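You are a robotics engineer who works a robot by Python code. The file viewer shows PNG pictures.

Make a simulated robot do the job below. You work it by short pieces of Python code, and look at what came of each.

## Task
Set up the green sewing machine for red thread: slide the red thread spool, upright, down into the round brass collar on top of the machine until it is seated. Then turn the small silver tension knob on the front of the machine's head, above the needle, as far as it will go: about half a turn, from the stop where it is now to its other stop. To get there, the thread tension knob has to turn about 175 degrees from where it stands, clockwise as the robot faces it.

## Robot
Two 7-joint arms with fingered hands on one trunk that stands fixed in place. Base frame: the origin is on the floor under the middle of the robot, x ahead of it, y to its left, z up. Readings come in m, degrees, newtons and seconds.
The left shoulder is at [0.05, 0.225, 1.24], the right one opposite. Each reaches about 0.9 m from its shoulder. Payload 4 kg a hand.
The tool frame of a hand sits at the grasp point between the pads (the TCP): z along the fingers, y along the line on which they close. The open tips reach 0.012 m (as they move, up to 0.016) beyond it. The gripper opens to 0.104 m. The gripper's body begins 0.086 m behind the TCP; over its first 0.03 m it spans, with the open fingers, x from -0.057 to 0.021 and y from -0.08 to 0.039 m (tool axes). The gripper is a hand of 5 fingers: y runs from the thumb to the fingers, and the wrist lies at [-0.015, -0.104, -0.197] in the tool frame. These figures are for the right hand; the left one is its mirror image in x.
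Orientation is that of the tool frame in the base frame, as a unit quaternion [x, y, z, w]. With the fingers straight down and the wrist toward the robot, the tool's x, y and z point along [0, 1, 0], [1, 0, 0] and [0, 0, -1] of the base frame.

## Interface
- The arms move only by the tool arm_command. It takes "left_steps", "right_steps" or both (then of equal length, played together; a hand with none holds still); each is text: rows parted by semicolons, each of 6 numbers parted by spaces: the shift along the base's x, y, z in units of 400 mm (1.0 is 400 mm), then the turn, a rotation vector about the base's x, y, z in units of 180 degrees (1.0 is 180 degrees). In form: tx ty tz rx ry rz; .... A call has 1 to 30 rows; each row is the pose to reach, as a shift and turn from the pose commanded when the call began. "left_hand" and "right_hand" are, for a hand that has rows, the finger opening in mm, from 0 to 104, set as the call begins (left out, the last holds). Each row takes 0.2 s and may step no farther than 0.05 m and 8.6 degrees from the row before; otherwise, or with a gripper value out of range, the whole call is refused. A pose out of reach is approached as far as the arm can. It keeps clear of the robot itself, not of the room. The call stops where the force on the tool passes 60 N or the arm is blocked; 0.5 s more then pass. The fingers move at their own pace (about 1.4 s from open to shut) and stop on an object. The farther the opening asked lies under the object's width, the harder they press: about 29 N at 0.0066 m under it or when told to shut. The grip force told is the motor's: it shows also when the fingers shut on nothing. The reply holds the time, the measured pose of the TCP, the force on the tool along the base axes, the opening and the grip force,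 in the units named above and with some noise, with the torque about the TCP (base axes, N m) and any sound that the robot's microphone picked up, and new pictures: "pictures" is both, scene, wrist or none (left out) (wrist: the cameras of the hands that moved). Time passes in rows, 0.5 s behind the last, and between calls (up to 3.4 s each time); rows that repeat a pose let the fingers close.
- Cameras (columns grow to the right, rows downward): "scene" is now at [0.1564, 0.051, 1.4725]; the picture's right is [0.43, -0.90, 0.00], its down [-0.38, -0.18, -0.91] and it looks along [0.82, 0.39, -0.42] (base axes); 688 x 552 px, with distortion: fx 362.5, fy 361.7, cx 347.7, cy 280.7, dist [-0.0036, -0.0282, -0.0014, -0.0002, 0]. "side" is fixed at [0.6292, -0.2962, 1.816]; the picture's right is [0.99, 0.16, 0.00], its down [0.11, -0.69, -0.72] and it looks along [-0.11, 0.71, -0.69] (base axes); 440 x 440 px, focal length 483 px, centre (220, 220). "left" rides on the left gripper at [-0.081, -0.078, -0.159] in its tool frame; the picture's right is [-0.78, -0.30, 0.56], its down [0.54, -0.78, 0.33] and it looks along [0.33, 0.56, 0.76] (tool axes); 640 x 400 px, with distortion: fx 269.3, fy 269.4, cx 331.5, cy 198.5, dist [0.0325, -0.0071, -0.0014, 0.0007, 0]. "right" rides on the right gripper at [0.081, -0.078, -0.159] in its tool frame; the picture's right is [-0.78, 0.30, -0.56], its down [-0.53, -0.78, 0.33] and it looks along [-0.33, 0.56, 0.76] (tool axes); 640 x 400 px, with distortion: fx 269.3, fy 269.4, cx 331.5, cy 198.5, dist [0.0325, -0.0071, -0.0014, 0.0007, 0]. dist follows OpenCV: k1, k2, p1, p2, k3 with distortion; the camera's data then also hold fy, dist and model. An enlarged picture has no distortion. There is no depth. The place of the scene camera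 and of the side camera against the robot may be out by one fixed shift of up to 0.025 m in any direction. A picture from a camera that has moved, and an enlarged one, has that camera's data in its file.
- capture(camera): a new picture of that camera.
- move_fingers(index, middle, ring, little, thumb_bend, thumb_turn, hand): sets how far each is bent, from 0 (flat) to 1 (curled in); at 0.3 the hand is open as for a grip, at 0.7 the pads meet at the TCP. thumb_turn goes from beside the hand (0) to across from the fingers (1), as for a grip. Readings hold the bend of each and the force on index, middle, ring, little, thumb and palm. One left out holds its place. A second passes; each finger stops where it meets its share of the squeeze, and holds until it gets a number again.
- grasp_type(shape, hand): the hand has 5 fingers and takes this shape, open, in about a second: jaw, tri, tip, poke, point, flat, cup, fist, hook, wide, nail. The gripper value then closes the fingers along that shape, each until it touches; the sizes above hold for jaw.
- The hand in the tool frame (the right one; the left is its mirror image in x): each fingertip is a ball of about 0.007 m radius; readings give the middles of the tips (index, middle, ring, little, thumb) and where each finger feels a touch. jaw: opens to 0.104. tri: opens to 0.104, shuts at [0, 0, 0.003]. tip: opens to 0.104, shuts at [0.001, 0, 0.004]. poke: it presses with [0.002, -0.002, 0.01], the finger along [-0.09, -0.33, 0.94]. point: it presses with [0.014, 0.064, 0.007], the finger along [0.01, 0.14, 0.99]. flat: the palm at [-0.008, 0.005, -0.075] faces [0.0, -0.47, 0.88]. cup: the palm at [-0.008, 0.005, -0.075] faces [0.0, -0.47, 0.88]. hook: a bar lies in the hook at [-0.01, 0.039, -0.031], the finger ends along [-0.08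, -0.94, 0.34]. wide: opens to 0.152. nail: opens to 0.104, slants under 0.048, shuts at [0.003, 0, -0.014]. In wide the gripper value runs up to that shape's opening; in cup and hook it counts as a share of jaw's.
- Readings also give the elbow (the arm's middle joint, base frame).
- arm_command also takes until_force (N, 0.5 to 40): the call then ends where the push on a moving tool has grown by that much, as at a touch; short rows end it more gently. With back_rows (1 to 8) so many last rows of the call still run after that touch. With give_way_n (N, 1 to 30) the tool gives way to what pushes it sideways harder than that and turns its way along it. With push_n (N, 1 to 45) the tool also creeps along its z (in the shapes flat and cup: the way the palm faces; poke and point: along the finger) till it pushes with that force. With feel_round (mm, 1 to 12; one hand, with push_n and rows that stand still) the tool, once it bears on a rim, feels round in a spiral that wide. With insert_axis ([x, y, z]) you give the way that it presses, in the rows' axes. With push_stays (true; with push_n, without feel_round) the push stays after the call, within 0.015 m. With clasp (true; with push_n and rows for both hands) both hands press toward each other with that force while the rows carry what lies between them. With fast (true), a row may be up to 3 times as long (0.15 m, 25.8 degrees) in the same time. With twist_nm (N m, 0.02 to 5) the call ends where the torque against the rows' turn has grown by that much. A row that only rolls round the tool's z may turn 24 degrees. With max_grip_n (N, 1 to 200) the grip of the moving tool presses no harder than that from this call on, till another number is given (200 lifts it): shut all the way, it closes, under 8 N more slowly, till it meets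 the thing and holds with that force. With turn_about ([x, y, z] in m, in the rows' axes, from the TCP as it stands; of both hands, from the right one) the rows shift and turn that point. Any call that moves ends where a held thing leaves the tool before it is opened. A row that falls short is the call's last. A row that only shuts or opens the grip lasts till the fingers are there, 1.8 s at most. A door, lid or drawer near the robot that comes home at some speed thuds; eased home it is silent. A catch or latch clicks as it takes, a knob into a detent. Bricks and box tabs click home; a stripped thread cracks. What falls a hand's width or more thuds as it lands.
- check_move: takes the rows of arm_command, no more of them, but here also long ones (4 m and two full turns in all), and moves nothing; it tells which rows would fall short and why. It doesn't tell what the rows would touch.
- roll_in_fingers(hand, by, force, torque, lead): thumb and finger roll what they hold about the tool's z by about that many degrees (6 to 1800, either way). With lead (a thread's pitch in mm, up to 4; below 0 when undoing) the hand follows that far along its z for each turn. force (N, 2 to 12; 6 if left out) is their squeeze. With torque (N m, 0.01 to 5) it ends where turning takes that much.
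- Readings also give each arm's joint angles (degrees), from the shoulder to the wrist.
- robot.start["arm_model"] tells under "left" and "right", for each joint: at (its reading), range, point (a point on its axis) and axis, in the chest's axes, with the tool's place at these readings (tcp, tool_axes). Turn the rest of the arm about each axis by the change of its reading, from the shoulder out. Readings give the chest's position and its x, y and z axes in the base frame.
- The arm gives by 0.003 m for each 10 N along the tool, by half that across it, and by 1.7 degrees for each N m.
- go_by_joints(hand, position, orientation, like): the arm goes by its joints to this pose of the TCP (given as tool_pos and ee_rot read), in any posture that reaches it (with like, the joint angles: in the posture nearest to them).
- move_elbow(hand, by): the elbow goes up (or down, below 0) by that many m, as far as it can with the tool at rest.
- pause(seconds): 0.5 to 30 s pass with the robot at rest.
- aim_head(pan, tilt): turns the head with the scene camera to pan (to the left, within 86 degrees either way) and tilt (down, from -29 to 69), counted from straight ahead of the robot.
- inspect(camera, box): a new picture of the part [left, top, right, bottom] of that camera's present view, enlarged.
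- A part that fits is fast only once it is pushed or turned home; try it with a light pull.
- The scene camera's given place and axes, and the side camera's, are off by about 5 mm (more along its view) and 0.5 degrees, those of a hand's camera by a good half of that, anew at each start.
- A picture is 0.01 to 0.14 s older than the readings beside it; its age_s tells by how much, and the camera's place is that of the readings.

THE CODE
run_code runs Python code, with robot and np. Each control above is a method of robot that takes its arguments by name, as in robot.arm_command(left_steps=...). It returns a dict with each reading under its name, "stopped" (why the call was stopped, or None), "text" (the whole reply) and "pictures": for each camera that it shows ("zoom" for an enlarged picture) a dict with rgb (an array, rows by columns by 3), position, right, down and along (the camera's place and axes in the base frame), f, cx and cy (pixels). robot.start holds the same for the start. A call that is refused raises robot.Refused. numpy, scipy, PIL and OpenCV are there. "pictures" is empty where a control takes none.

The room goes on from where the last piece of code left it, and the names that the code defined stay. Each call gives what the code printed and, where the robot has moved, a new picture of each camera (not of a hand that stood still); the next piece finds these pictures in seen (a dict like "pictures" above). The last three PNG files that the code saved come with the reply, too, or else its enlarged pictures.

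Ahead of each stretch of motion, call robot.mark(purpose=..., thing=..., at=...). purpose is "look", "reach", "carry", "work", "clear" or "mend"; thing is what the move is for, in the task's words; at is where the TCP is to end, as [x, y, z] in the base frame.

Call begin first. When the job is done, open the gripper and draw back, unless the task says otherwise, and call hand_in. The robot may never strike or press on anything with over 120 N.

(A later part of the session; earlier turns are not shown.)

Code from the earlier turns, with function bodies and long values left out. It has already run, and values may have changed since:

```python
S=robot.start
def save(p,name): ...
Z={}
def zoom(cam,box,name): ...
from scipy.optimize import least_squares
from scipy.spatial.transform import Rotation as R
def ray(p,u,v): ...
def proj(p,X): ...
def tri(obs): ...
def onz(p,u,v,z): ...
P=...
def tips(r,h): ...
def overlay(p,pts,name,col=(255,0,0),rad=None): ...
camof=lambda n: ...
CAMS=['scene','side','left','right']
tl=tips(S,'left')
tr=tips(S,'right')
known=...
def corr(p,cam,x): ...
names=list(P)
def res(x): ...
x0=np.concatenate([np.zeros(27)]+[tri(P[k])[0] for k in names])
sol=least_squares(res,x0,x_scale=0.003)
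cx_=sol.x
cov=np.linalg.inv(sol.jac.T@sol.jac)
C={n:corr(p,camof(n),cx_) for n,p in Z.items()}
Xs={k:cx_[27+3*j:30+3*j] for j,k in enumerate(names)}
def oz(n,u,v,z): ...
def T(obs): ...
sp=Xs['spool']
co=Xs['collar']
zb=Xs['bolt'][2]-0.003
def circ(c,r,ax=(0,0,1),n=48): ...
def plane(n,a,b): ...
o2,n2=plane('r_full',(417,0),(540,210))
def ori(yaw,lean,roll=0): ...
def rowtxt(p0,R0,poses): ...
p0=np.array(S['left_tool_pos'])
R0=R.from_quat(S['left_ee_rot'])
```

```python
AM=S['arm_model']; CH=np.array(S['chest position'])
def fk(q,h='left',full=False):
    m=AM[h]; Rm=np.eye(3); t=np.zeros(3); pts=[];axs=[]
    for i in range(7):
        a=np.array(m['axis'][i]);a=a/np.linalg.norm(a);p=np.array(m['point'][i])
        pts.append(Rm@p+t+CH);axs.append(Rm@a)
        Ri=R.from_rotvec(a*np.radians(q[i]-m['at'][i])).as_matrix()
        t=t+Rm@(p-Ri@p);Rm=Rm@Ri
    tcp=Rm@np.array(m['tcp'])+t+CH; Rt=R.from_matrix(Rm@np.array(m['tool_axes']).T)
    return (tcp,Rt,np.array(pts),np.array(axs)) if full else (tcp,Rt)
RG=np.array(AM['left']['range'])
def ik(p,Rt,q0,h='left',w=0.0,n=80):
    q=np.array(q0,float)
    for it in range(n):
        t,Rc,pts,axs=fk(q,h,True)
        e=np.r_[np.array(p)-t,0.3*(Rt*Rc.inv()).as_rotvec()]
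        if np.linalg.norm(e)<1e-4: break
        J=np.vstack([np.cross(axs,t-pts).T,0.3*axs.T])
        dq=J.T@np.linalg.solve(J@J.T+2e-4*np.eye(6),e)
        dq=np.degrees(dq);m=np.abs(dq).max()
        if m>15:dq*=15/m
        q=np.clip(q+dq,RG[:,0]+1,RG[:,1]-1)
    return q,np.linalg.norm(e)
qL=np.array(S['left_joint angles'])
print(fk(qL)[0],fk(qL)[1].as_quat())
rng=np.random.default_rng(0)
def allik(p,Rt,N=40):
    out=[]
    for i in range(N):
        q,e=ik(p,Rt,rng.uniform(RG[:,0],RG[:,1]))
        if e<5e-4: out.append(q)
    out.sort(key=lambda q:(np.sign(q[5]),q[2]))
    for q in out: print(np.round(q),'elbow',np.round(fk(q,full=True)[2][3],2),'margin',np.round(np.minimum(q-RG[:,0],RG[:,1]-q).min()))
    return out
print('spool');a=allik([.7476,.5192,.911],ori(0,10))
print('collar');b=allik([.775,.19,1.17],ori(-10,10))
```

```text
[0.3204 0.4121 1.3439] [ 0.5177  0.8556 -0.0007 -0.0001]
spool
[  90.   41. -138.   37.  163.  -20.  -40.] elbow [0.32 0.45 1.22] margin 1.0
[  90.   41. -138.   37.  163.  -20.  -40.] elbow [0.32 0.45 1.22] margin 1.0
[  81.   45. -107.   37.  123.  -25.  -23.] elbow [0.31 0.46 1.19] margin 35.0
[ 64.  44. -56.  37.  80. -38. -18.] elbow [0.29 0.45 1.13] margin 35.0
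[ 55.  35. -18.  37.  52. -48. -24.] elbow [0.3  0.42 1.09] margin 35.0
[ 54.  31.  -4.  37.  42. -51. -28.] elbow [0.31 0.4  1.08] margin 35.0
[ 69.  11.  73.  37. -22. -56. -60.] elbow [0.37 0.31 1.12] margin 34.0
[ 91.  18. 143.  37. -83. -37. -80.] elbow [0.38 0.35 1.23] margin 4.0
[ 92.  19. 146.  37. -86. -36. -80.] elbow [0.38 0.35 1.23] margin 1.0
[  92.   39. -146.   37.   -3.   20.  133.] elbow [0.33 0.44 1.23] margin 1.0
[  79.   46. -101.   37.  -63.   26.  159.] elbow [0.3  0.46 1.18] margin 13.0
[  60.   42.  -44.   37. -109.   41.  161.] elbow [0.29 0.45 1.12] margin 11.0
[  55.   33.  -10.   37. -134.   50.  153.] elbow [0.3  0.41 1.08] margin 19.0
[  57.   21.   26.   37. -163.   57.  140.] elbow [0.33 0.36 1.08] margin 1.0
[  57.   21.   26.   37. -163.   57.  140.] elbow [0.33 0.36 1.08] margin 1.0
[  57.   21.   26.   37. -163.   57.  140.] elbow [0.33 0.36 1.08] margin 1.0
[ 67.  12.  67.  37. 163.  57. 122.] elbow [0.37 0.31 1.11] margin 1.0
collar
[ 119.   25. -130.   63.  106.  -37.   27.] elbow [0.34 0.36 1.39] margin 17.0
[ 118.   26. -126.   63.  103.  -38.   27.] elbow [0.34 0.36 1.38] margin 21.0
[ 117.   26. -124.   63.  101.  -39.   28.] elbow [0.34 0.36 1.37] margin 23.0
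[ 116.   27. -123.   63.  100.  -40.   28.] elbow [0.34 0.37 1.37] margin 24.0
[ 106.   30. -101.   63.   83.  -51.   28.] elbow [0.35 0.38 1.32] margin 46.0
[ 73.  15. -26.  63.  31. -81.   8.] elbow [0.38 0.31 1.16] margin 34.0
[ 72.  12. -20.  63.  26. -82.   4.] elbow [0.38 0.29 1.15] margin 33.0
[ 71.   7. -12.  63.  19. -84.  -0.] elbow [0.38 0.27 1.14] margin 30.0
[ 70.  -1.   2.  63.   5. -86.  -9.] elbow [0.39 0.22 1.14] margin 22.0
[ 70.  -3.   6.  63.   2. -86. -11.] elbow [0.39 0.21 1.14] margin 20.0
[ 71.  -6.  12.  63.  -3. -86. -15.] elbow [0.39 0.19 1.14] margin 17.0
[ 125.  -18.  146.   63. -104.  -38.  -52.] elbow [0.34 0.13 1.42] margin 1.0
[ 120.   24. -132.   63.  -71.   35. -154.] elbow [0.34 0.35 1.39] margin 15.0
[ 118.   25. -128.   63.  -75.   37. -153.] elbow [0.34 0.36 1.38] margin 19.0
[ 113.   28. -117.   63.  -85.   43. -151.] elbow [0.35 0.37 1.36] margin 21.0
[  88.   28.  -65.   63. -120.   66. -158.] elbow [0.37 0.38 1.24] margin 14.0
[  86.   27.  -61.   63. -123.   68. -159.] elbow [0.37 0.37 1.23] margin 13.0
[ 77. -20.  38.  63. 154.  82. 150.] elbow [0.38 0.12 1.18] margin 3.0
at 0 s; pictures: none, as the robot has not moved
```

```python
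Rg=ori(-3,10); pre=np.array([.738,.520,.985])
for seed in ([64,44,-56,37,80,-38,-18],[70,50,-70,45,85,-40,-10],[55,35,-18,37,52,-48,-24]):
    q,e=ik(pre,Rg,seed); print(np.round(q),e)
    for s in np.linspace(0,1,9):
        t,Rc,pts,_=fk(qL+s*(q-qL),full=True)
        print('  ',np.round(t,3),'z',np.round(Rc.as_matrix()[:,2],2),'elb',np.round(pts[3],2),'wr',np.round(pts[5],2))
for via in ([.45,.47,1.15],[.4,.45,1.1],[.55,.5,1.2]):
    r=robot.check_move(left_steps=rowtxt(p0,R0,[(via,ori(10,10)),(pre,Rg),([.7476,.5192,.911],Rg),(pre,Rg),([.70,.45,1.2],Rg),([.775,.19,1.22],ori(-10,10)),([.775,.19,1.17],ori(-10,10))]))
    print(via,r['text'].split('\n')[0])
print(r.keys())
```

```text
[ 68.  49. -56.  46.  79. -46. -15.] 1.8360927318878834e-05
   [0.32  0.412 1.344] z [-0. -0. -1.] elb [-0.01  0.54  1.37] wr [0.22 0.38 1.54]
   [0.369 0.455 1.336] z [ 0.07 -0.16 -0.98] elb [0.01 0.56 1.33] wr [0.25 0.46 1.53]
   [0.422 0.497 1.31 ] z [ 0.13 -0.28 -0.95] elb [0.04 0.57 1.29] wr [0.29 0.53 1.49]
   [0.478 0.533 1.267] z [ 0.17 -0.35 -0.92] elb [0.07 0.58 1.25] wr [0.34 0.58 1.44]
   [0.536 0.555 1.211] z [ 0.2  -0.38 -0.9 ] elb [0.11 0.57 1.22] wr [0.39 0.61 1.37]
   [0.593 0.562 1.147] z [ 0.2  -0.36 -0.91] elb [0.15 0.56 1.19] wr [0.45 0.62 1.31]
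   [0.647 0.555 1.083] z [ 0.19 -0.29 -0.94] elb [0.19 0.54 1.17] wr [0.51 0.61 1.25]
   [0.695 0.539 1.027] z [ 0.17 -0.18 -0.97] elb [0.24 0.51 1.16] wr [0.56 0.58 1.2 ]
   [0.738 0.52  0.985] z [ 0.17 -0.01 -0.98] elb [0.28 0.48 1.16] wr [0.6  0.54 1.16]
[ 73.  51. -68.  46.  87. -42. -14.] 6.659999729684079e-05
   [0.32  0.412 1.344] z [-0. -0. -1.] elb [-0.01  0.54  1.37] wr [0.22 0.38 1.54]
   [0.369 0.453 1.331] z [ 0.06 -0.18 -0.98] elb [0.01 0.56 1.33] wr [0.26 0.46 1.52]
   [0.422 0.493 1.301] z [ 0.11 -0.31 -0.94] elb [0.03 0.57 1.29] wr [0.3  0.53 1.48]
   [0.479 0.525 1.255] z [ 0.14 -0.39 -0.91] elb [0.07 0.58 1.25] wr [0.35 0.58 1.43]
   [0.538 0.543 1.196] z [ 0.16 -0.42 -0.89] elb [0.1  0.57 1.22] wr [0.4  0.61 1.36]
   [0.595 0.548 1.132] z [ 0.17 -0.4  -0.9 ] elb [0.15 0.56 1.2 ] wr [0.46 0.62 1.29]
   [0.647 0.541 1.07 ] z [ 0.16 -0.33 -0.93] elb [0.19 0.54 1.18] wr [0.51 0.6  1.24]
   [0.695 0.53  1.018] z [ 0.16 -0.2  -0.97] elb [0.24 0.52 1.17] wr [0.56 0.58 1.19]
   [0.738 0.52  0.985] z [ 0.17 -0.01 -0.98] elb [0.28 0.49 1.18] wr [0.6  0.54 1.16]
[ 57.  39. -18.  46.  53. -58. -22.] 1.879714396748721e-05
   [0.32  0.412 1.344] z [-0. -0. -1.] elb [-0.01  0.54  1.37] wr [0.22 0.38 1.54]
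   [0.369 0.46  1.352] z [ 0.12 -0.11 -0.99] elb [0.01 0.56 1.33] wr [0.24 0.45 1.54]
   [0.419 0.512 1.342] z [ 0.22 -0.19 -0.96] elb [0.04 0.57 1.28] wr [0.27 0.53 1.51]
   [0.472 0.56  1.31 ] z [ 0.29 -0.24 -0.93] elb [0.08 0.57 1.23] wr [0.32 0.58 1.47]
   [0.528 0.594 1.259] z [ 0.32 -0.25 -0.91] elb [0.12 0.57 1.2 ] wr [0.37 0.62 1.41]
   [0.586 0.608 1.194] z [ 0.31 -0.23 -0.92] elb [0.17 0.55 1.16] wr [0.42 0.64 1.35]
   [0.643 0.6   1.122] z [ 0.28 -0.19 -0.94] elb [0.21 0.52 1.14] wr [0.49 0.63 1.28]
   [0.694 0.569 1.05 ] z [ 0.23 -0.12 -0.97] elb [0.25 0.48 1.12] wr [0.55 0.6  1.22]
   [0.738 0.52  0.985] z [ 0.17 -0.01 -0.98] elb [0.29 0.44 1.11] wr [0.6  0.54 1.16]
[0.45, 0.47, 1.15] every row is in reach
[0.4, 0.45, 1.1] every row is in reach
[0.55, 0.5, 1.2] left hand would fall short: row 2, 3, 4, 6, 7 (row 2: joint 1, 5 at its end (1 is at the shoulder); short by 0.032 m and 1.0 degrees; another posture of the arm reaches the last pose)
dict_keys(['stopped', 'text', 'left hand would fall short', 'left fingertips at the last pose, as now bent (base frame)', 'pictures'])
at 0 s; pictures: scene, side
```

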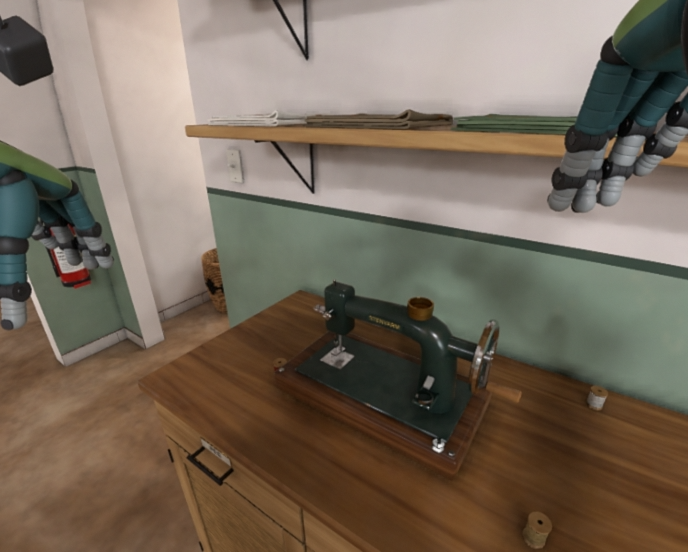

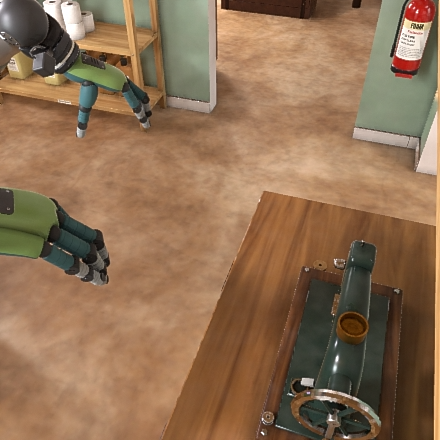

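```python
def show(r,h='left'):
    for k in ['stopped','t']+[h+'_'+s for s in ['tool_pos','ee_rot','force','moment','grip_width','gripper_force','bend','finger forces','fingertips','joint angles','elbow']]:
        print(k,r.get(k))
    for k in r:
        if k not in S and k!='pictures': print(k,r[k])
robot.mark(purpose='reach',thing='red thread spool',at=[.7476,.5192,.911])
r=robot.grasp_type(shape='tri',hand='left'); print(r['left_fingertips'],r['left_grip_width'])
r=robot.go_by_joints(hand='left',position=list(map(float,pre)),orientation=list(map(float,Rg.as_quat())),like=[68,49,-56,46,79,-46,-15])
show(r); cmd=[pre.copy(),Rg]
```

```text
[[-0.008, 0.0584, 0.0028], [0.0093, 0.0588, 0.0041], [0.025, -0.0085, -0.0498], [0.0367, -0.0091, -0.0559], [-0.0002, -0.0585, 0.0025]] 0.1018
stopped None
t 3.7
left_tool_pos [0.7391, 0.5196, 0.9855]
left_ee_rot [0.723, 0.686, 0.06, 0.062]
left_force [0.3, 0.9, -1.0]
left_moment [-0.03, 0.02, 0.01]
left_grip_width 0.1018
left_gripper_force 0.1
left_bend [0.31, 0.3, 0.95, 0.96, 0.3, 0.97]
left_finger forces [0.0, 0.0, 0.1, 0.0, 0.0, 0.0]
left_fingertips [[-0.008, 0.0584, 0.0028], [0.0093, 0.0588, 0.0041], [0.0253, -0.0063, -0.0561], [0.0354, -0.008, -0.0617], [-0.0003, -0.0598, 0.002]]
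left_joint angles [67.1, 48.8, -54.2, 46.0, 77.7, -46.4, -15.2]
left_elbow [0.2776, 0.4785, 1.1567]
at 4 s; pictures: scene, left, side
```

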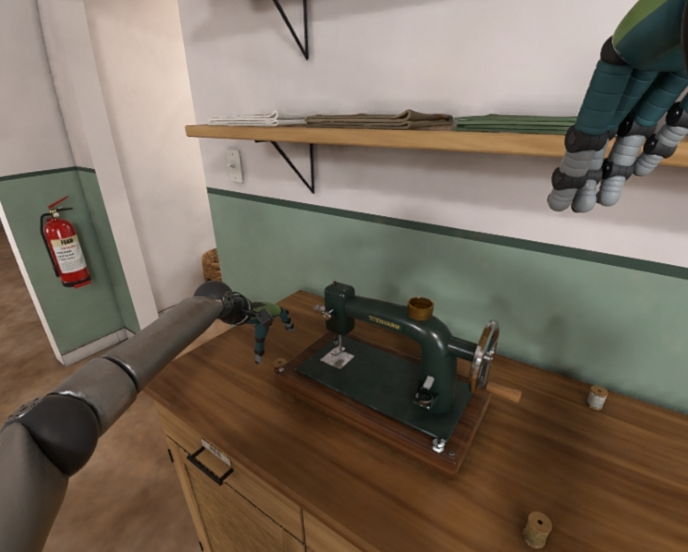

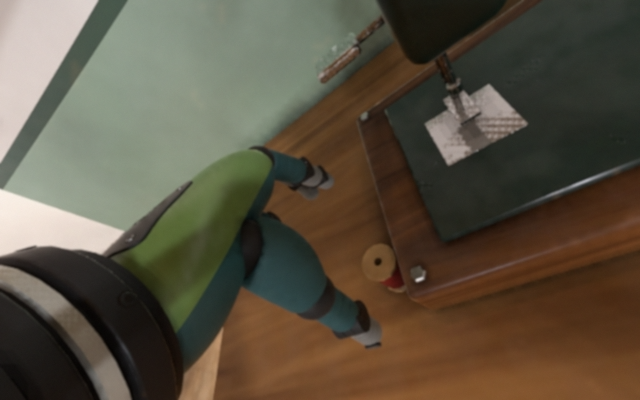

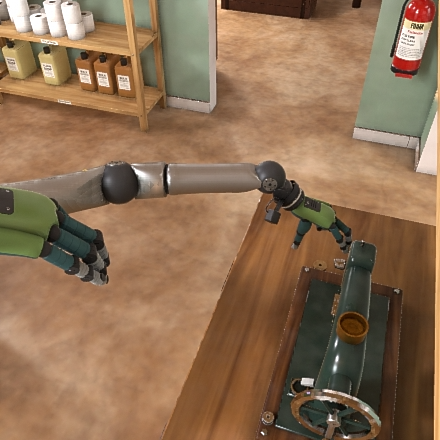

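```python
r1=r; t1=tips(r1,'left')
def zo(cam,box,n,pts=None,rad=None):
    p=zoom(cam,box,n); C[n]=corr(p,cam,cx_)
    if pts is not None:
        overlay(C[n],pts,n+'.png',rad=rad,col=(0,255,255)); print(np.round(proj(C[n],pts),1).tolist())
allp=np.vstack([t1[[0,1,4]],Xs['spool'],Xs['bolt'],Xs['platecorner']])
zo('left',[330,215,470,305],'l_sp2',allp[3:])
zo('scene',[235,300,325,385],'s_h2',allp)
zo('side',[280,205,360,285],'d_h2',allp)
```

```text
l_sp2 {'f': 1191.7, 'cx': 19.6, 'cy': -72.8, 'rgb': (397, 640, 3)}
[[219.6, 220.9], [394.2, 274.8], [504.0, 133.3]]
s_h2 {'f': 2323.5, 'cx': 778.7, 'cy': -124.2, 'rgb': (548, 688, 3)}
[[423.6, 183.4], [388.7, 173.8], [211.0, 384.4], [342.4, 401.0], [355.2, 447.9], [437.4, 449.2]]
d_h2 {'f': 2657.0, 'cx': -330.0, 'cy': 82.5, 'rgb': (440, 440, 3)}
[[360.1, 250.2], [362.4, 223.3], [83.1, 225.7], [219.9, 329.8], [148.9, 354.0], [173.6, 405.6]]
at 4 s; pictures: l_sp2.png, s_h2.png, d_h2.png
```

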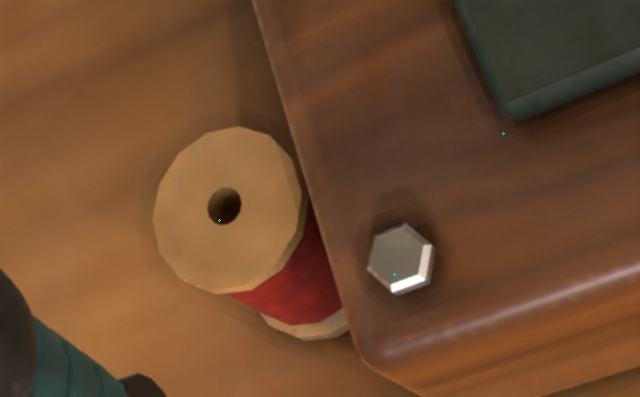

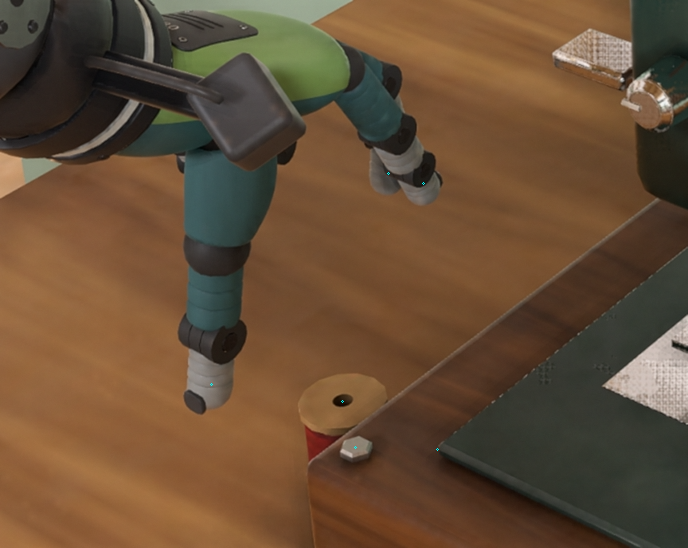

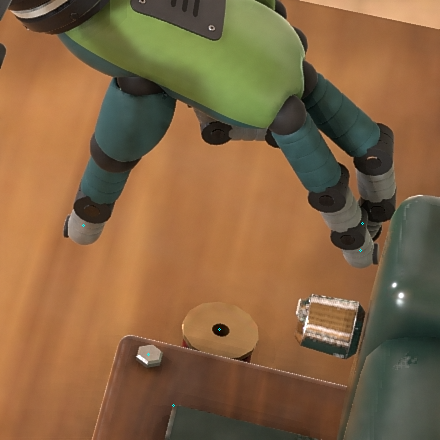

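```python
known+=[('s_h2',211,391,t1[4],2),('s_h2',421,188,t1[0],2),('s_h2',387,178,t1[1],2),('d_h2',85,229,t1[4],2),('d_h2',360,253,t1[0],2)]
P['spool'].append(('l_sp2',224.5,206));P['bolt'].append(('l_sp2',399,254));P['platecorner'].append(('l_sp2',506,112))
P['knob'].append(('d_h2',302,319));P['knob'].append(('d_head',196,187))
def refit():
    global names,cx_,Xs,C,sol
    names=list(P)
    x0=np.concatenate([cx_[:27]]+[tri(P[k])[0] for k in names])
    sol=least_squares(res,x0,x_scale=0.003); cx_=sol.x
    cov=np.linalg.inv(sol.jac.T@sol.jac)
    Xs={k:cx_[27+3*j:30+3*j] for j,k in enumerate(names)}
    print('cost',sol.cost,len(sol.fun),'shift',cx_[:3],'max',np.abs(sol.fun).max())
    for j,k in enumerate(names): print(k,Xs[k],np.sqrt(np.diag(cov))[27+3*j:30+3*j])
    C={n:corr(p,camof(n),cx_) for n,p in Z.items()}
refit(); sp=Xs['spool'];co=Xs['collar']
print([round(float(np.linalg.norm(oz('l_sp2',u,v,sp[2])-sp)),4) for u,v in [(153,215),(237,127),(302,190),(245,290)]])
print([oz('l_sp2',u,v,Xs['bolt'][2]-.003) for u,v in [(252,0),(305,185),(355,340)]])
overlay(C['l_sp2'],np.vstack([circ(sp,.017),circ(sp-[0,0,.042],.017)]),'a.png',col=(0,255,255))
```

```text
cost 24.223740960465975 137 shift [0.0064 0.0036 0.0102] max 2.1232395094977394
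spool [0.7463 0.5158 0.9247] [0.0008 0.0007 0.0011]
bolt [0.7149 0.4869 0.9355] [0.0007 0.0006 0.001 ]
pin [0.8004 0.3891 1.1507] [0.0009 0.0008 0.0009]
collar [0.7747 0.1909 1.1516] [0.0011 0.0005 0.0009]
knob [0.7573 0.3854 1.0819] [0.0011 0.0011 0.0014]
platecorner [0.7267 0.4594 0.9357] [0.0007 0.0006 0.0009]
tablecorner [1.1636 0.7216 0.8932] [0.0087 0.0052 0.0056]
plateL [0.7809 0.421  0.9384] [0.002  0.0012 0.0022]
[0.0165, 0.0166, 0.0169, 0.0177]
[array([0.7787, 0.4896, 0.9325]), array([0.7366, 0.4969, 0.9325]), array([0.7074, 0.501 , 0.9325])]
at 4 s; pictures: a.png
```

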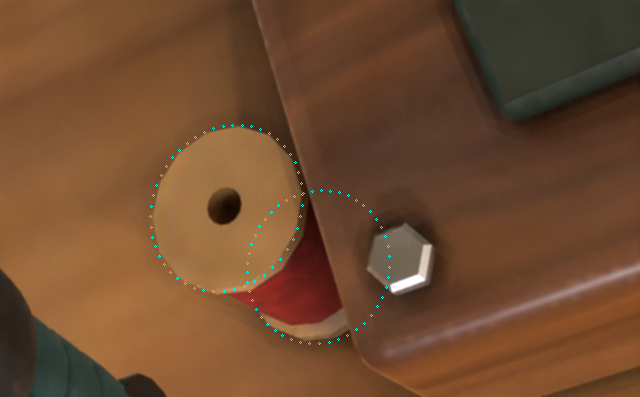

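```python
from scipy.spatial.transform import Slerp
def bez(pts,s):
    pts=[np.array(p,float) for p in pts]
    while len(pts)>1: pts=[(1-s)*a+s*b for a,b in zip(pts[:-1],pts[1:])]
    return pts[0]
def path(ctrl,R1,n,R0=None,ease=True,rs=(0,1)):
    R0=cmd[1] if R0 is None else R0
    ss=np.linspace(0,1,200);pp=np.array([bez(ctrl,s) for s in ss]);L=np.r_[0,np.cumsum(np.linalg.norm(np.diff(pp,axis=0),axis=1))]
    rv=(R1*R0.inv()).as_rotvec();out=[]
    for i in range(1,n+1):
        u=i/n; u=0.35*u+0.65*(0.5-0.5*np.cos(np.pi*u)) if ease else u
        s=np.interp(u*L[-1],L,ss) if L[-1]>1e-6 else u
        w=np.clip((u-rs[0])/(rs[1]-rs[0]),0,1)
        out.append((bez(ctrl,s),R.from_rotvec(rv*w)*R0))
    return out
def run(poses,**kw):
    r=robot.arm_command(left_steps=rowtxt(cmd[0],cmd[1],poses),**kw)
    if r['stopped'] is None: cmd[0],cmd[1]=np.array(poses[-1][0]),poses[-1][1]
    else: cmd[0],cmd[1]=np.array(r['left_tool_pos']),R.from_quat(r['left_ee_rot'])
    return r
cmd[0]=np.array([.7386,.5198,.9853])
g=np.array([.7445,.5158,.918])
robot.mark(purpose='reach',thing='red thread spool',at=g.tolist())
r=run(path([cmd[0],g+[0,0,.04],g],Rg,7),left_hand=58)
show(r)
zo('left',[280,150,450,330],'l_g',Xs['spool'])
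zo('scene',[235,315,325,400],'s_g',Xs['spool'])
zo('side',[280,215,360,295],'d_g',Xs['spool'])
```

```text
stopped None
t 5.6
left_tool_pos [0.7425, 0.5163, 0.9169]
left_ee_rot [0.722, 0.686, 0.06, 0.063]
left_force [-1.1, 1.0, 0.2]
left_moment [-0.03, 0.02, -0.01]
left_grip_width 0.0571
left_gripper_force 0.1
left_bend [0.48, 0.48, 0.95, 0.96, 0.48, 1.0]
left_finger forces [0.0, 0.0, 0.0, 0.0, 0.1, 0.0]
left_fingertips [[-0.0091, 0.0357, 0.0044], [0.0086, 0.036, 0.0039], [0.0253, -0.0063, -0.0561], [0.0366, -0.0078, -0.0618], [-0.0001, -0.0376, 0.0034]]
left_joint angles [62.3, 44.0, -51.9, 38.4, 79.9, -40.4, -21.9]
left_elbow [0.2869, 0.4579, 1.1255]
left joints allow a turn about the tool's z of [10.0, 0.0]
l_g {'f': 596.6, 'cx': 246.5, 'cy': 107.1, 'rgb': (397, 640, 3)}
[[237.4, 199.1]]
s_g {'f': 2318.5, 'cx': 777.7, 'cy': -219.8, 'rgb': (548, 688, 3)}
[[343.2, 304.5]]
d_g {'f': 2657.0, 'cx': -330.0, 'cy': 27.5, 'rgb': (440, 440, 3)}
[[219.0, 275.1]]
at 6 s; pictures: scene, left, side, l_g.png, s_g.png, d_g.png
```

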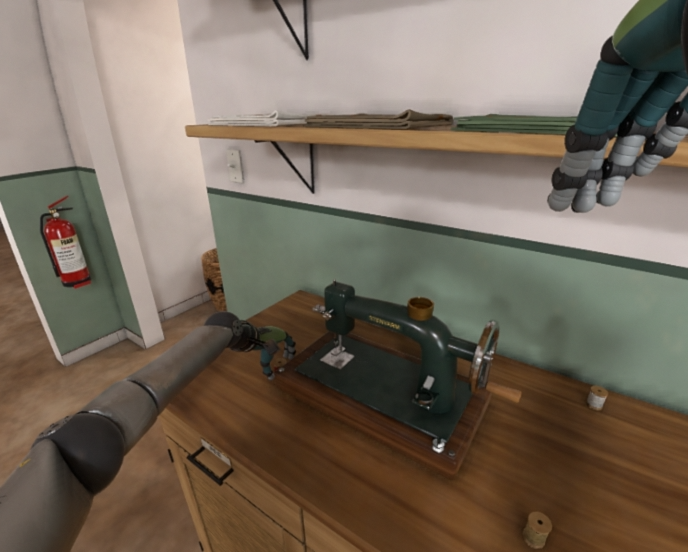

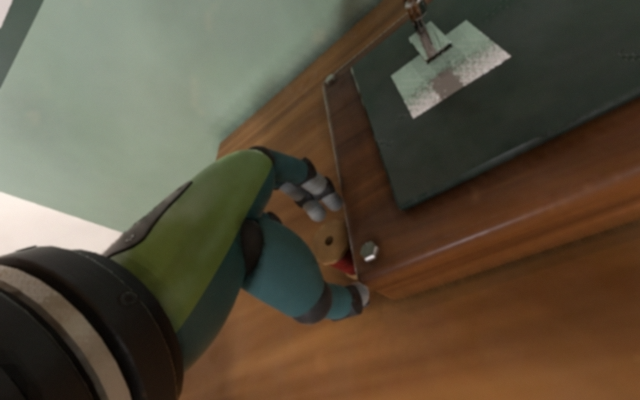

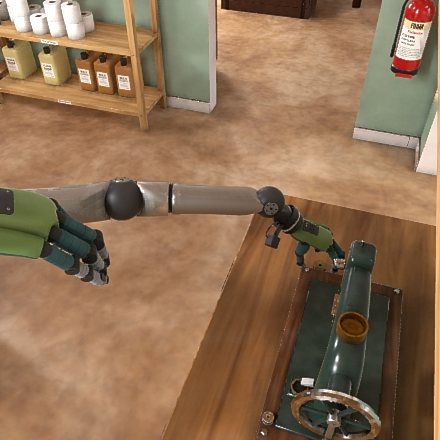

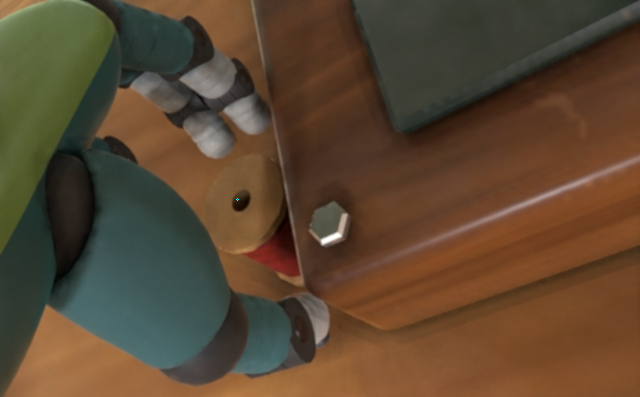

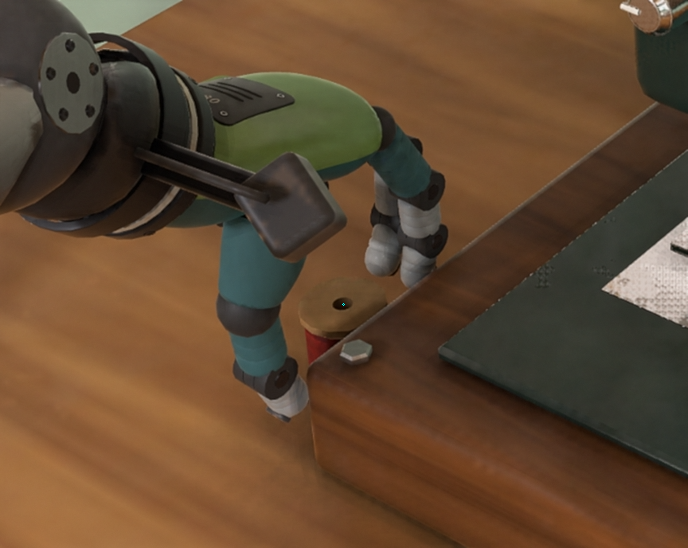

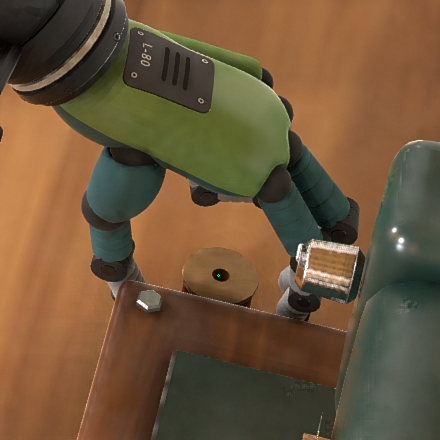

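```python
g2=cmd[0]+[.003,-.0003,0]
robot.mark(purpose='reach',thing='red thread spool',at=[.7455,.516,.917])
r=run([(g2,Rg)]*4,left_hand=0,max_grip_n=12)
show(r); r2=r; print(tips(r,'left'))
zo('left',[280,150,450,330],'l_g2',Xs['spool'])
zo('scene',[235,315,325,400],'s_g2',Xs['spool'])
zo('side',[280,215,360,295],'d_g2',Xs['spool'])
```

```text
stopped None
t 6.8
left_tool_pos [0.7467, 0.5158, 0.9171]
left_ee_rot [0.722, 0.686, 0.06, 0.063]
left_force [0.3, -0.4, 0.7]
left_moment [0.02, 0.01, 0.02]
left_grip_width 0.0279
left_gripper_force 0.0
left_bend [0.6, 0.59, 0.95, 0.96, 0.58, 1.0]
left_finger forces [0.4, 1.2, 0.0, 0.1, 1.5, 0.0]
left_fingertips [[-0.0089, 0.0189, 0.0044], [0.0093, 0.0214, 0.0037], [0.0253, -0.0063, -0.0561], [0.0366, -0.0078, -0.0618], [0.0007, -0.0235, 0.0033]]
left_joint angles [63.0, 43.1, -51.8, 36.8, 80.0, -40.5, -22.9]
left_elbow [0.2926, 0.4524, 1.1306]
left_mean force [-0.11, 0.01, 0.03]
left_touch [[-0.0066, 0.0141, 0.0025], [0.0071, 0.0152, 0.0031], None, None, [0.0014, -0.0185, 0.0042]]
right_mean force [-0.09, -0.07, -0.06]
left joints allow a turn about the tool's z of [10.0, 0.0]
[[0.7656 0.5059 0.916 ]
 [0.7689 0.524  0.9172]
 [0.7321 0.5419 0.9713]
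 [0.7302 0.5533 0.9766]
 [0.7242 0.5177 0.9098]]
l_g2 {'f': 596.6, 'cx': 246.5, 'cy': 107.1, 'rgb': (397, 640, 3)}
[[242.9, 203.2]]
s_g2 {'f': 2318.5, 'cx': 777.7, 'cy': -219.8, 'rgb': (548, 688, 3)}
[[343.0, 304.5]]
d_g2 {'f': 2657.0, 'cx': -330.0, 'cy': 27.5, 'rgb': (440, 440, 3)}
[[219.0, 275.1]]
at 7 s; pictures: scene, left, side, l_g2.png, s_g2.png, d_g2.png
```

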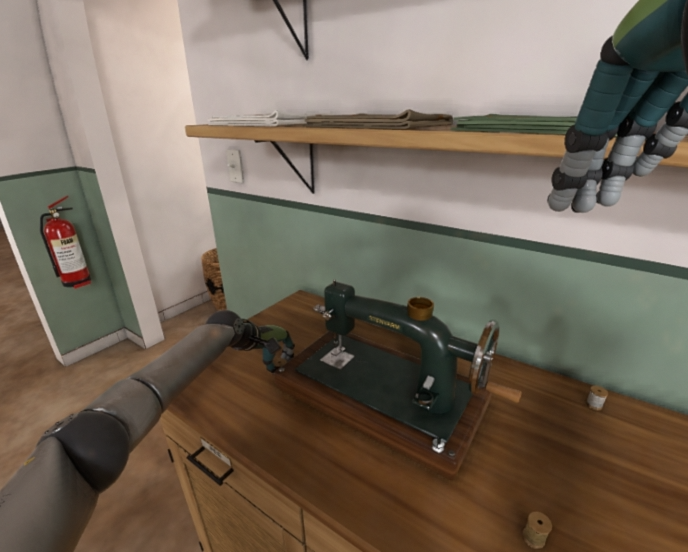

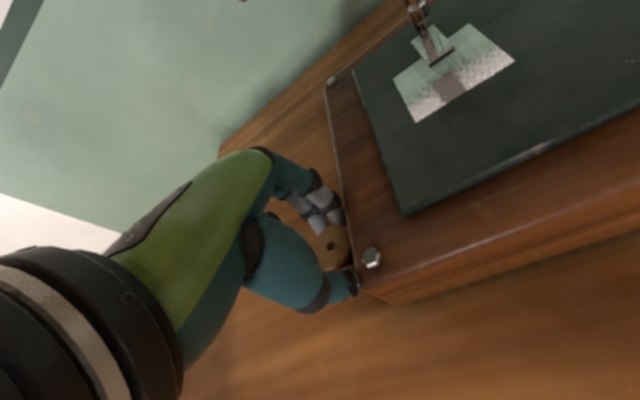

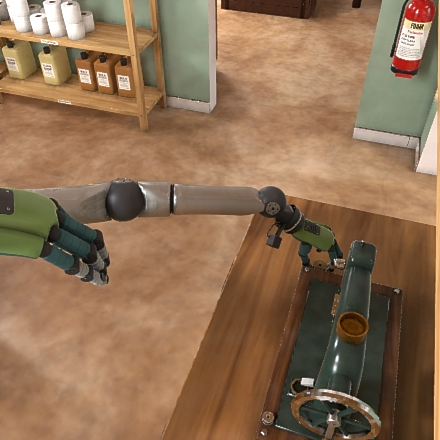

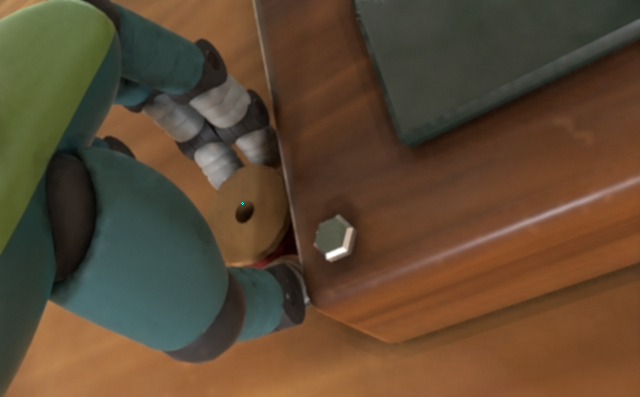

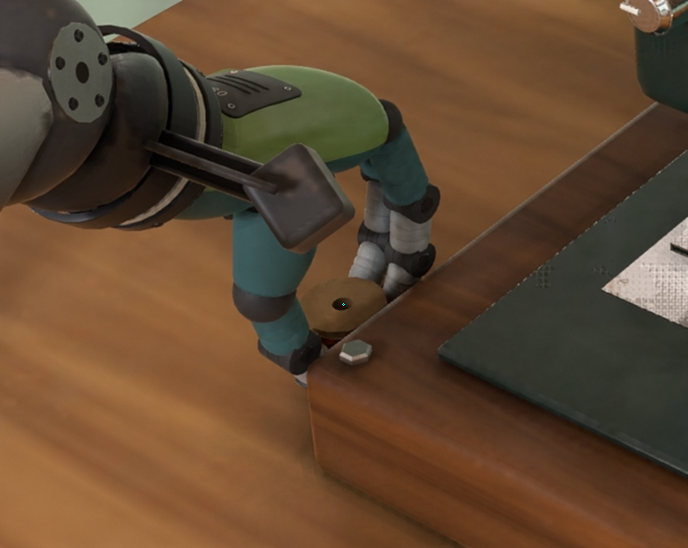

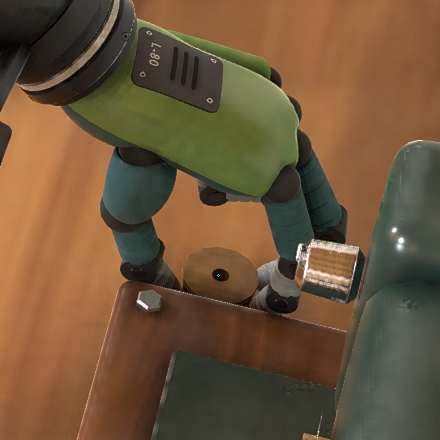

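```python
r=robot.capture(camera='left'); print(r['text'])
off=np.array([.7467,.5158,.9171])-sp   # TCP minus spool top centre
hov=co+[off[0],off[1],0.04+off[2]+0.022]
print(off,hov)
ctrl=[cmd[0],cmd[0]+[0,.003,.12],[.69,.54,1.16],[.70,.47,1.27],[.76,.26,1.26],hov]
pc=path(ctrl,Rg,20)
for p,_ in pc: print(np.round(p,3))
print(robot.check_move(left_steps=rowtxt(cmd[0],cmd[1],pc+[(hov-[0,0,.04],Rg)]))['text'])
```

```text
taken
[ 0.0004  0.     -0.0076] [0.7751 0.1909 1.206 ]
[0.747 0.516 0.93 ]
[0.746 0.517 0.947]
[0.744 0.517 0.969]
[0.741 0.518 0.994]
[0.736 0.518 1.023]
[0.73  0.516 1.055]
[0.724 0.511 1.089]
[0.72  0.5   1.124]
[0.717 0.482 1.158]
[0.718 0.456 1.188]
[0.722 0.424 1.211]
[0.728 0.389 1.226]
[0.735 0.353 1.235]
[0.743 0.319 1.238]
[0.751 0.288 1.237]
[0.758 0.259 1.233]
[0.764 0.235 1.227]
[0.769 0.216 1.22 ]
[0.773 0.201 1.213]
[0.775 0.191 1.206]
every row is in reach
left fingertips at the last pose, as now bent (base frame): [[0.793, 0.181, 1.165], [0.796, 0.199, 1.165], [0.759, 0.217, 1.22], [0.758, 0.229, 1.225], [0.751, 0.192, 1.159]]
at 7 s; pictures: scene, side
```

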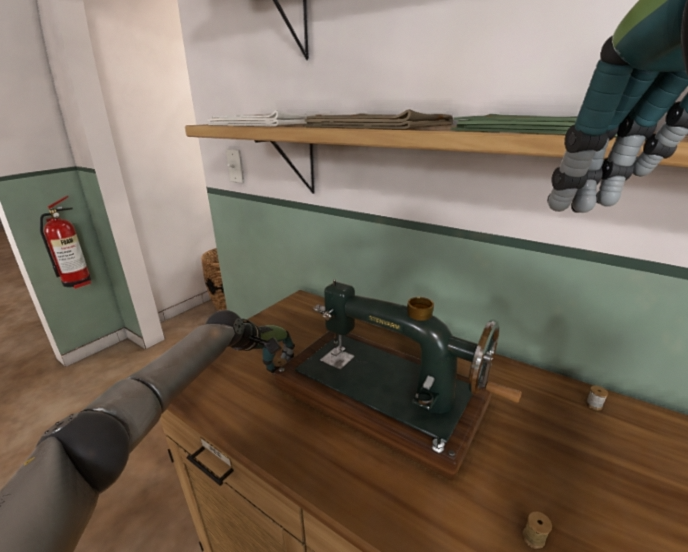

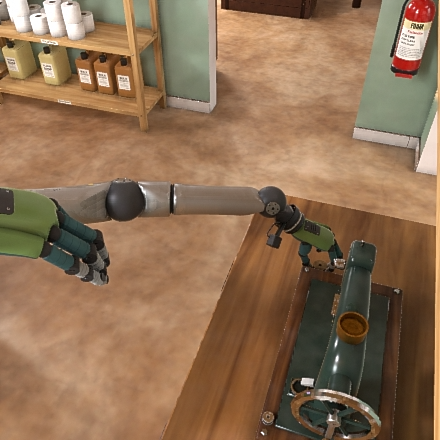

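```python
zo('left',[280,150,450,330],'l_g3',np.vstack([circ(sp,.0168,n=24),sp]))
zo('scene',[235,315,325,400],'s_g3',np.vstack([circ(sp,.0168,n=24),sp]))
zo('side',[280,215,360,295],'d_g3',np.vstack([circ(sp,.0168,n=24),sp]))
```

```text
l_g3 {'f': 596.6, 'cx': 246.5, 'cy': 107.1, 'rgb': (397, 640, 3)}
[[232.2, 254.9], [243.6, 253.2], [255.1, 247.8], [266.0, 239.0], [275.2, 227.6], [282.0, 214.5], [285.9, 200.7], [286.7, 187.4], [284.4, 175.5], [279.3, 166.0], [271.9, 159.2], [262.8, 155.7], [252.7, 155.3], [242.2, 158.1], [232.0, 163.7], [222.6, 171.7], [214.6, 181.8], [208.3, 193.2], [204.2, 205.4], [202.6, 217.7], [203.6, 229.4], [207.2, 239.6], [213.5, 247.7], [222.0, 253.0], [242.9, 203.2]]
s_g3 {'f': 2318.5, 'cx': 777.7, 'cy': -219.8, 'rgb': (548, 688, 3)}
[[302.0, 319.9], [308.0, 325.5], [316.5, 329.6], [326.8, 331.9], [338.3, 332.4], [350.1, 331.0], [361.4, 327.7], [371.4, 322.8], [379.3, 316.7], [384.7, 309.9], [387.3, 302.7], [386.7, 295.7], [383.3, 289.3], [377.2, 284.0], [368.8, 280.1], [358.7, 277.9], [347.6, 277.5], [336.1, 278.8], [325.1, 281.9], [315.3, 286.5], [307.2, 292.4], [301.6, 299.1], [298.7, 306.3], [298.8, 313.4], [343.0, 304.5]]
d_g3 {'f': 2657.0, 'cx': -330.0, 'cy': 27.5, 'rgb': (440, 440, 3)}
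[[187.0, 256.8], [182.8, 262.9], [181.1, 270.0], [182.0, 277.4], [185.3, 284.7], [191.1, 291.4], [198.7, 297.0], [207.8, 301.1], [217.7, 303.5], [227.6, 303.8], [237.0, 302.3], [245.1, 298.8], [251.4, 293.7], [255.5, 287.4], [257.0, 280.3], [256.0, 272.8], [252.4, 265.6], [246.6, 259.0], [239.0, 253.6], [230.0, 249.6], [220.3, 247.3], [210.5, 247.0], [201.3, 248.5], [193.3, 251.8], [219.0, 275.1]]
at 7 s; pictures: l_g3.png, s_g3.png, d_g3.png
```

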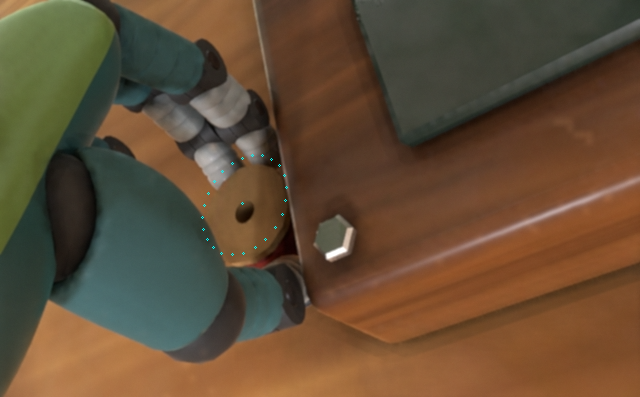

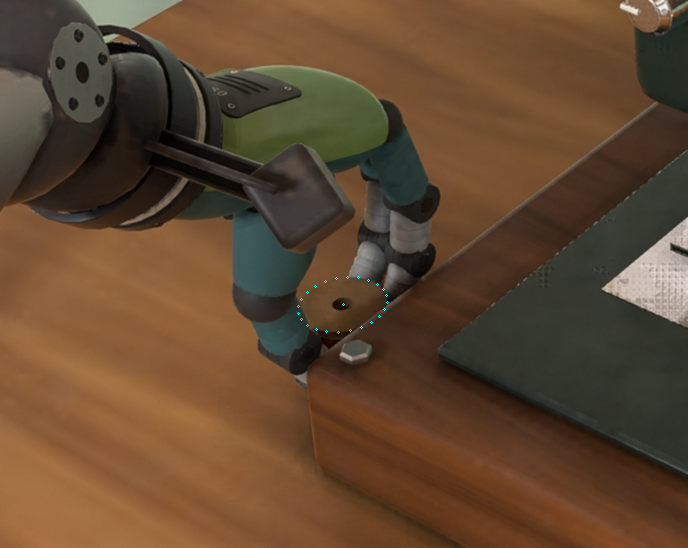

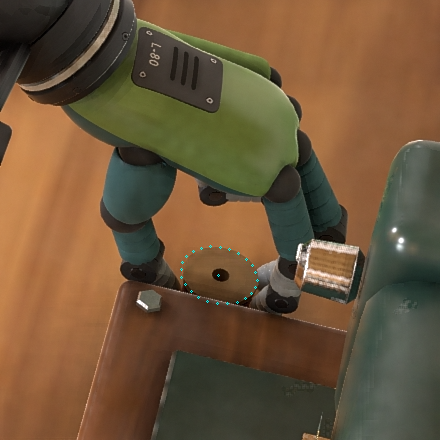

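```python
r=robot.pause(seconds=0.5); show(r)
ff=r['left_finger forces']
if ff[4]>4 and min(ff[0],ff[1])>1 and r['left_grip_width']>0.022:
    robot.mark(purpose='carry',thing='red thread spool',at=hov.round(4).tolist())
    r=run(pc); show(r); r3=r
    zo('left',[270,160,460,350],'l_c')
    zo('scene',[365,240,475,340],'s_c')
    zo('side',[305,265,395,355],'d_c')
```

```text
stopped None
t 7.3
left_tool_pos [0.7466, 0.5159, 0.917]
left_ee_rot [0.722, 0.686, 0.06, 0.062]
left_force [0.1, -0.3, 0.4]
left_moment [0.0, 0.05, 0.01]
left_grip_width 0.0264
left_gripper_force 8.8
left_bend [0.62, 0.6, 0.97, 0.98, 0.59, 1.0]
left_finger forces [2.6, 4.4, 0.0, 0.0, 6.5, 0.1]
left_fingertips [[-0.0088, 0.017, 0.0041], [0.0089, 0.02, 0.0039], [0.0252, -0.0068, -0.0578], [0.0356, -0.0074, -0.0634], [0.0, -0.0216, 0.0031]]
left_joint angles [63.0, 43.1, -51.8, 36.8, 80.0, -40.5, -22.9]
left_elbow [0.2926, 0.4524, 1.1306]
left_mean force [0.31, 0.01, 0.18]
left_touch [[-0.0059, 0.0127, 0.0034], [0.0069, 0.0164, 0.0035], None, None, [0.0014, -0.0165, 0.0048]]
right_mean force [-0.23, 0.04, -0.2]
stopped None
t 11.7
left_tool_pos [0.7745, 0.1904, 1.2066]
left_ee_rot [0.722, 0.686, 0.06, 0.062]
left_force [0.3, 0.0, 0.0]
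left_moment [-0.01, 0.0, 0.0]
left_grip_width 0.0264
left_gripper_force 8.4
left_bend [0.63, 0.61, 1.0, 1.0, 0.59, 1.0]
left_finger forces [2.5, 5.7, 0.1, 0.0, 7.7, 0.1]
left_fingertips [[-0.0088, 0.017, 0.0041], [0.0089, 0.02, 0.0039], [0.0248, -0.0042, -0.0661], [0.0366, -0.0061, -0.07], [-0.0006, -0.0218, 0.0034]]
left_joint angles [90.8, 25.7, -63.2, 61.2, 54.2, -72.5, 28.6]
left_elbow [0.3726, 0.36, 1.2547]
left_touch [[-0.0051, 0.0126, 0.0035], [0.0078, 0.015, 0.0027], None, None, [0.0, -0.017, 0.0037]]
left joints allow a turn about the tool's z of [60.0, -70.0]
l_c {'f': 566.2, 'cx': 250.5, 'cy': 80.7, 'rgb': (397, 640, 3)}
s_c {'f': 1978.4, 'cx': -51.3, 'cy': 222.3, 'rgb': (548, 688, 3)}
d_c {'f': 2361.8, 'cx': -415.6, 'cy': -220.0, 'rgb': (440, 440, 3)}
at 12 s; pictures: scene, left, side, l_c.png, s_c.png, d_c.png
```

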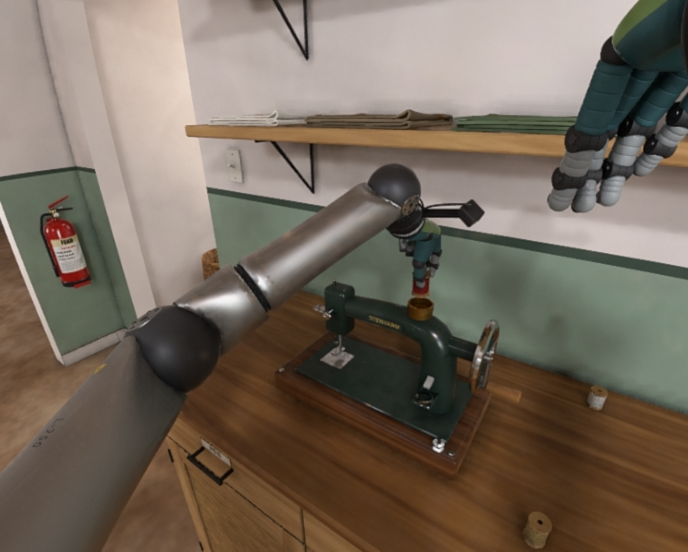

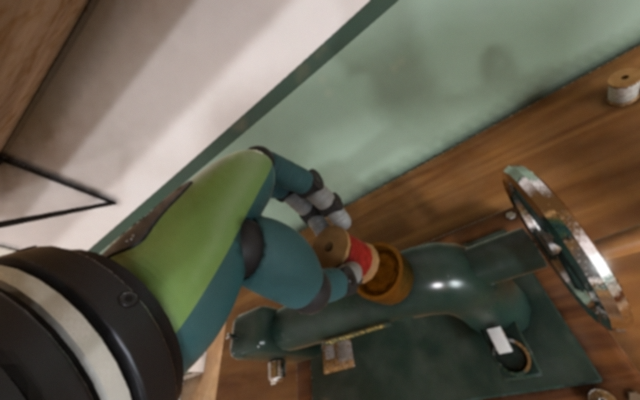

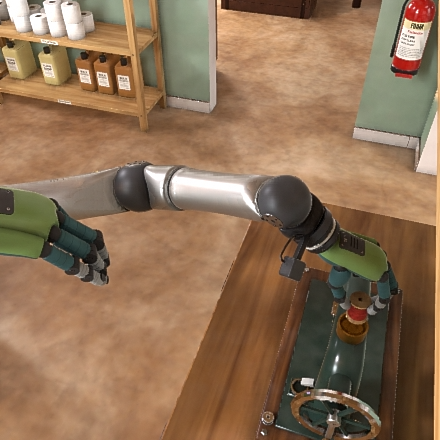

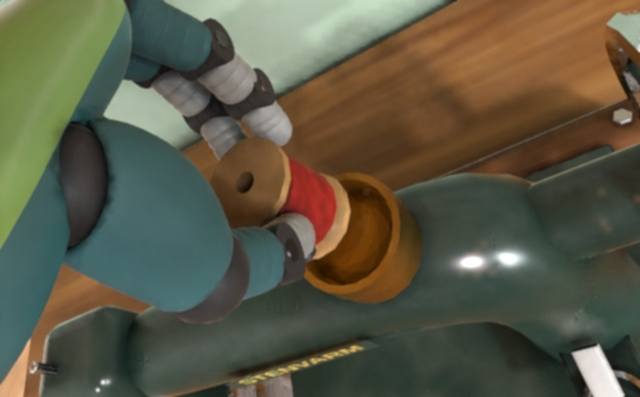

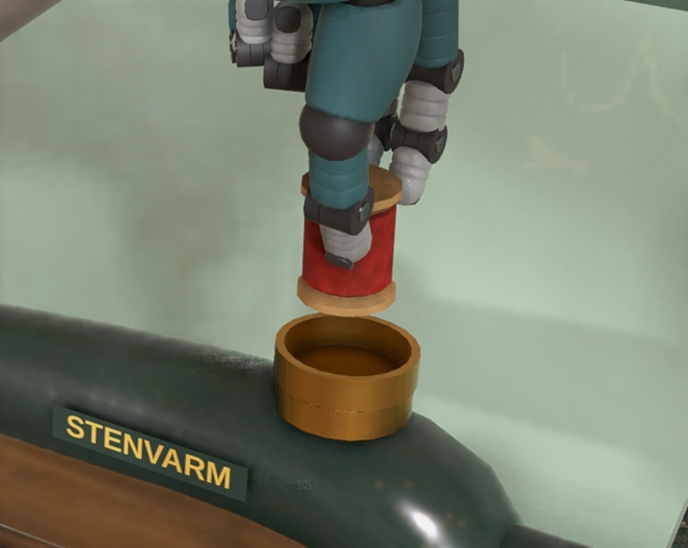

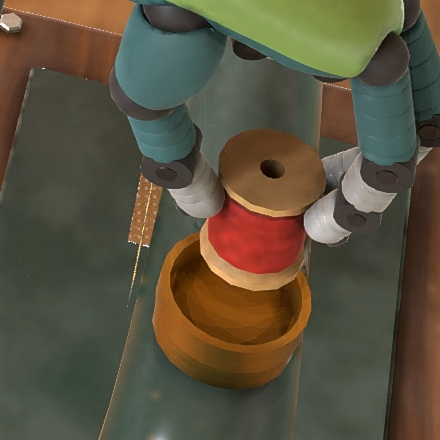

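```python
top,e=T([('d_c',272.5,168.5),('l_c',245,182)]);print(top,e,co)
obs_bot=[('d_c',u,v) for u,v in [(200,243),(204,258),(215,273),(233,284),(256,290),(278,287),(295,277)]]+[('s_c',u,v) for u,v in [(298,296),(306,306),(325,313),(350,316),(375,314),(393,305)]]+[('l_c',u,v) for u,v in [(349,200),(350,218),(343,238),(330,253),(317,259)]]
obs_top=[('d_c',u,v) for u,v in [(219,160),(230,141),(250,131),(274,129),(300,136),(319,153),(326,176)]]+[('s_c',u,v) for u,v in [(303,175),(402,186),(390,172)]]+[('l_c',u,v) for u,v in [(252,137),(228,150),(213,172)]]
def fitcyl(obs_top,obs_bot,x0):
    def f(x):
        t=x[:3];ax=np.array([x[3],x[4],1]);ax/=np.linalg.norm(ax);b=t-ax*x[5];r=[]
        for c,ob in ((t,obs_top),(b,obs_bot)):
            for n,u,v in ob:
                o,d=ray(C[n],u,v);X=o+d*((c-o)@ax)/(d@ax);r.append((np.linalg.norm(X-c)-x[6])*1000)
        r+=list((proj(C['d_c'],t)[0]-[272.5,168.5])/2.5)+[(x[5]-.04)/.002]
        return r
    s=least_squares(f,x0,x_scale=[.001]*3+[.02,.02,.001,.001]);return s
s=fitcyl(obs_top,obs_bot,np.r_[top,0,0,.04,.0168]);x=s.x
ax=np.array([x[3],x[4],1]);ax/=np.linalg.norm(ax);bot=x[:3]-ax*x[5]
print(x,'tilt',np.degrees(x[3:5]),'bottom',bot,'bottom-collar',bot-co,np.round(s.fun,1))
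for n in ['d_c','s_c','l_c']:
    overlay(C[n],np.vstack([circ(x[:3],x[6],ax),circ(bot,x[6],ax),circ(co,.0216)]),n+'.png',col=(0,255,255))
```

```text
[0.7746 0.1942 1.2133] [np.float64(1.0), np.float64(1.0)] [0.7747 0.1909 1.1516]
[ 0.7753  0.1961  1.2118 -0.0128  0.0556  0.0415  0.0169] tilt [-0.7319  3.1867] bottom [0.7759 0.1938 1.1704] bottom-collar [0.0012 0.0029 0.0188] [-0.  -0.5 -0.2  0.7  1.6  1.  -0.1 -0.1  0.4  0.1  0.4 -0.9 -1.5 -0.7
 -0.9 -0.8 -1.  -0.9 -0.9 -0.3 -0.3  0.1 -0.1 -0.   0.7  0.5  1.3  1.3
  0.9  0.4 -0.3  0.   0.4  0.8]
at 12 s; pictures: d_c.png, s_c.png, l_c.png
```

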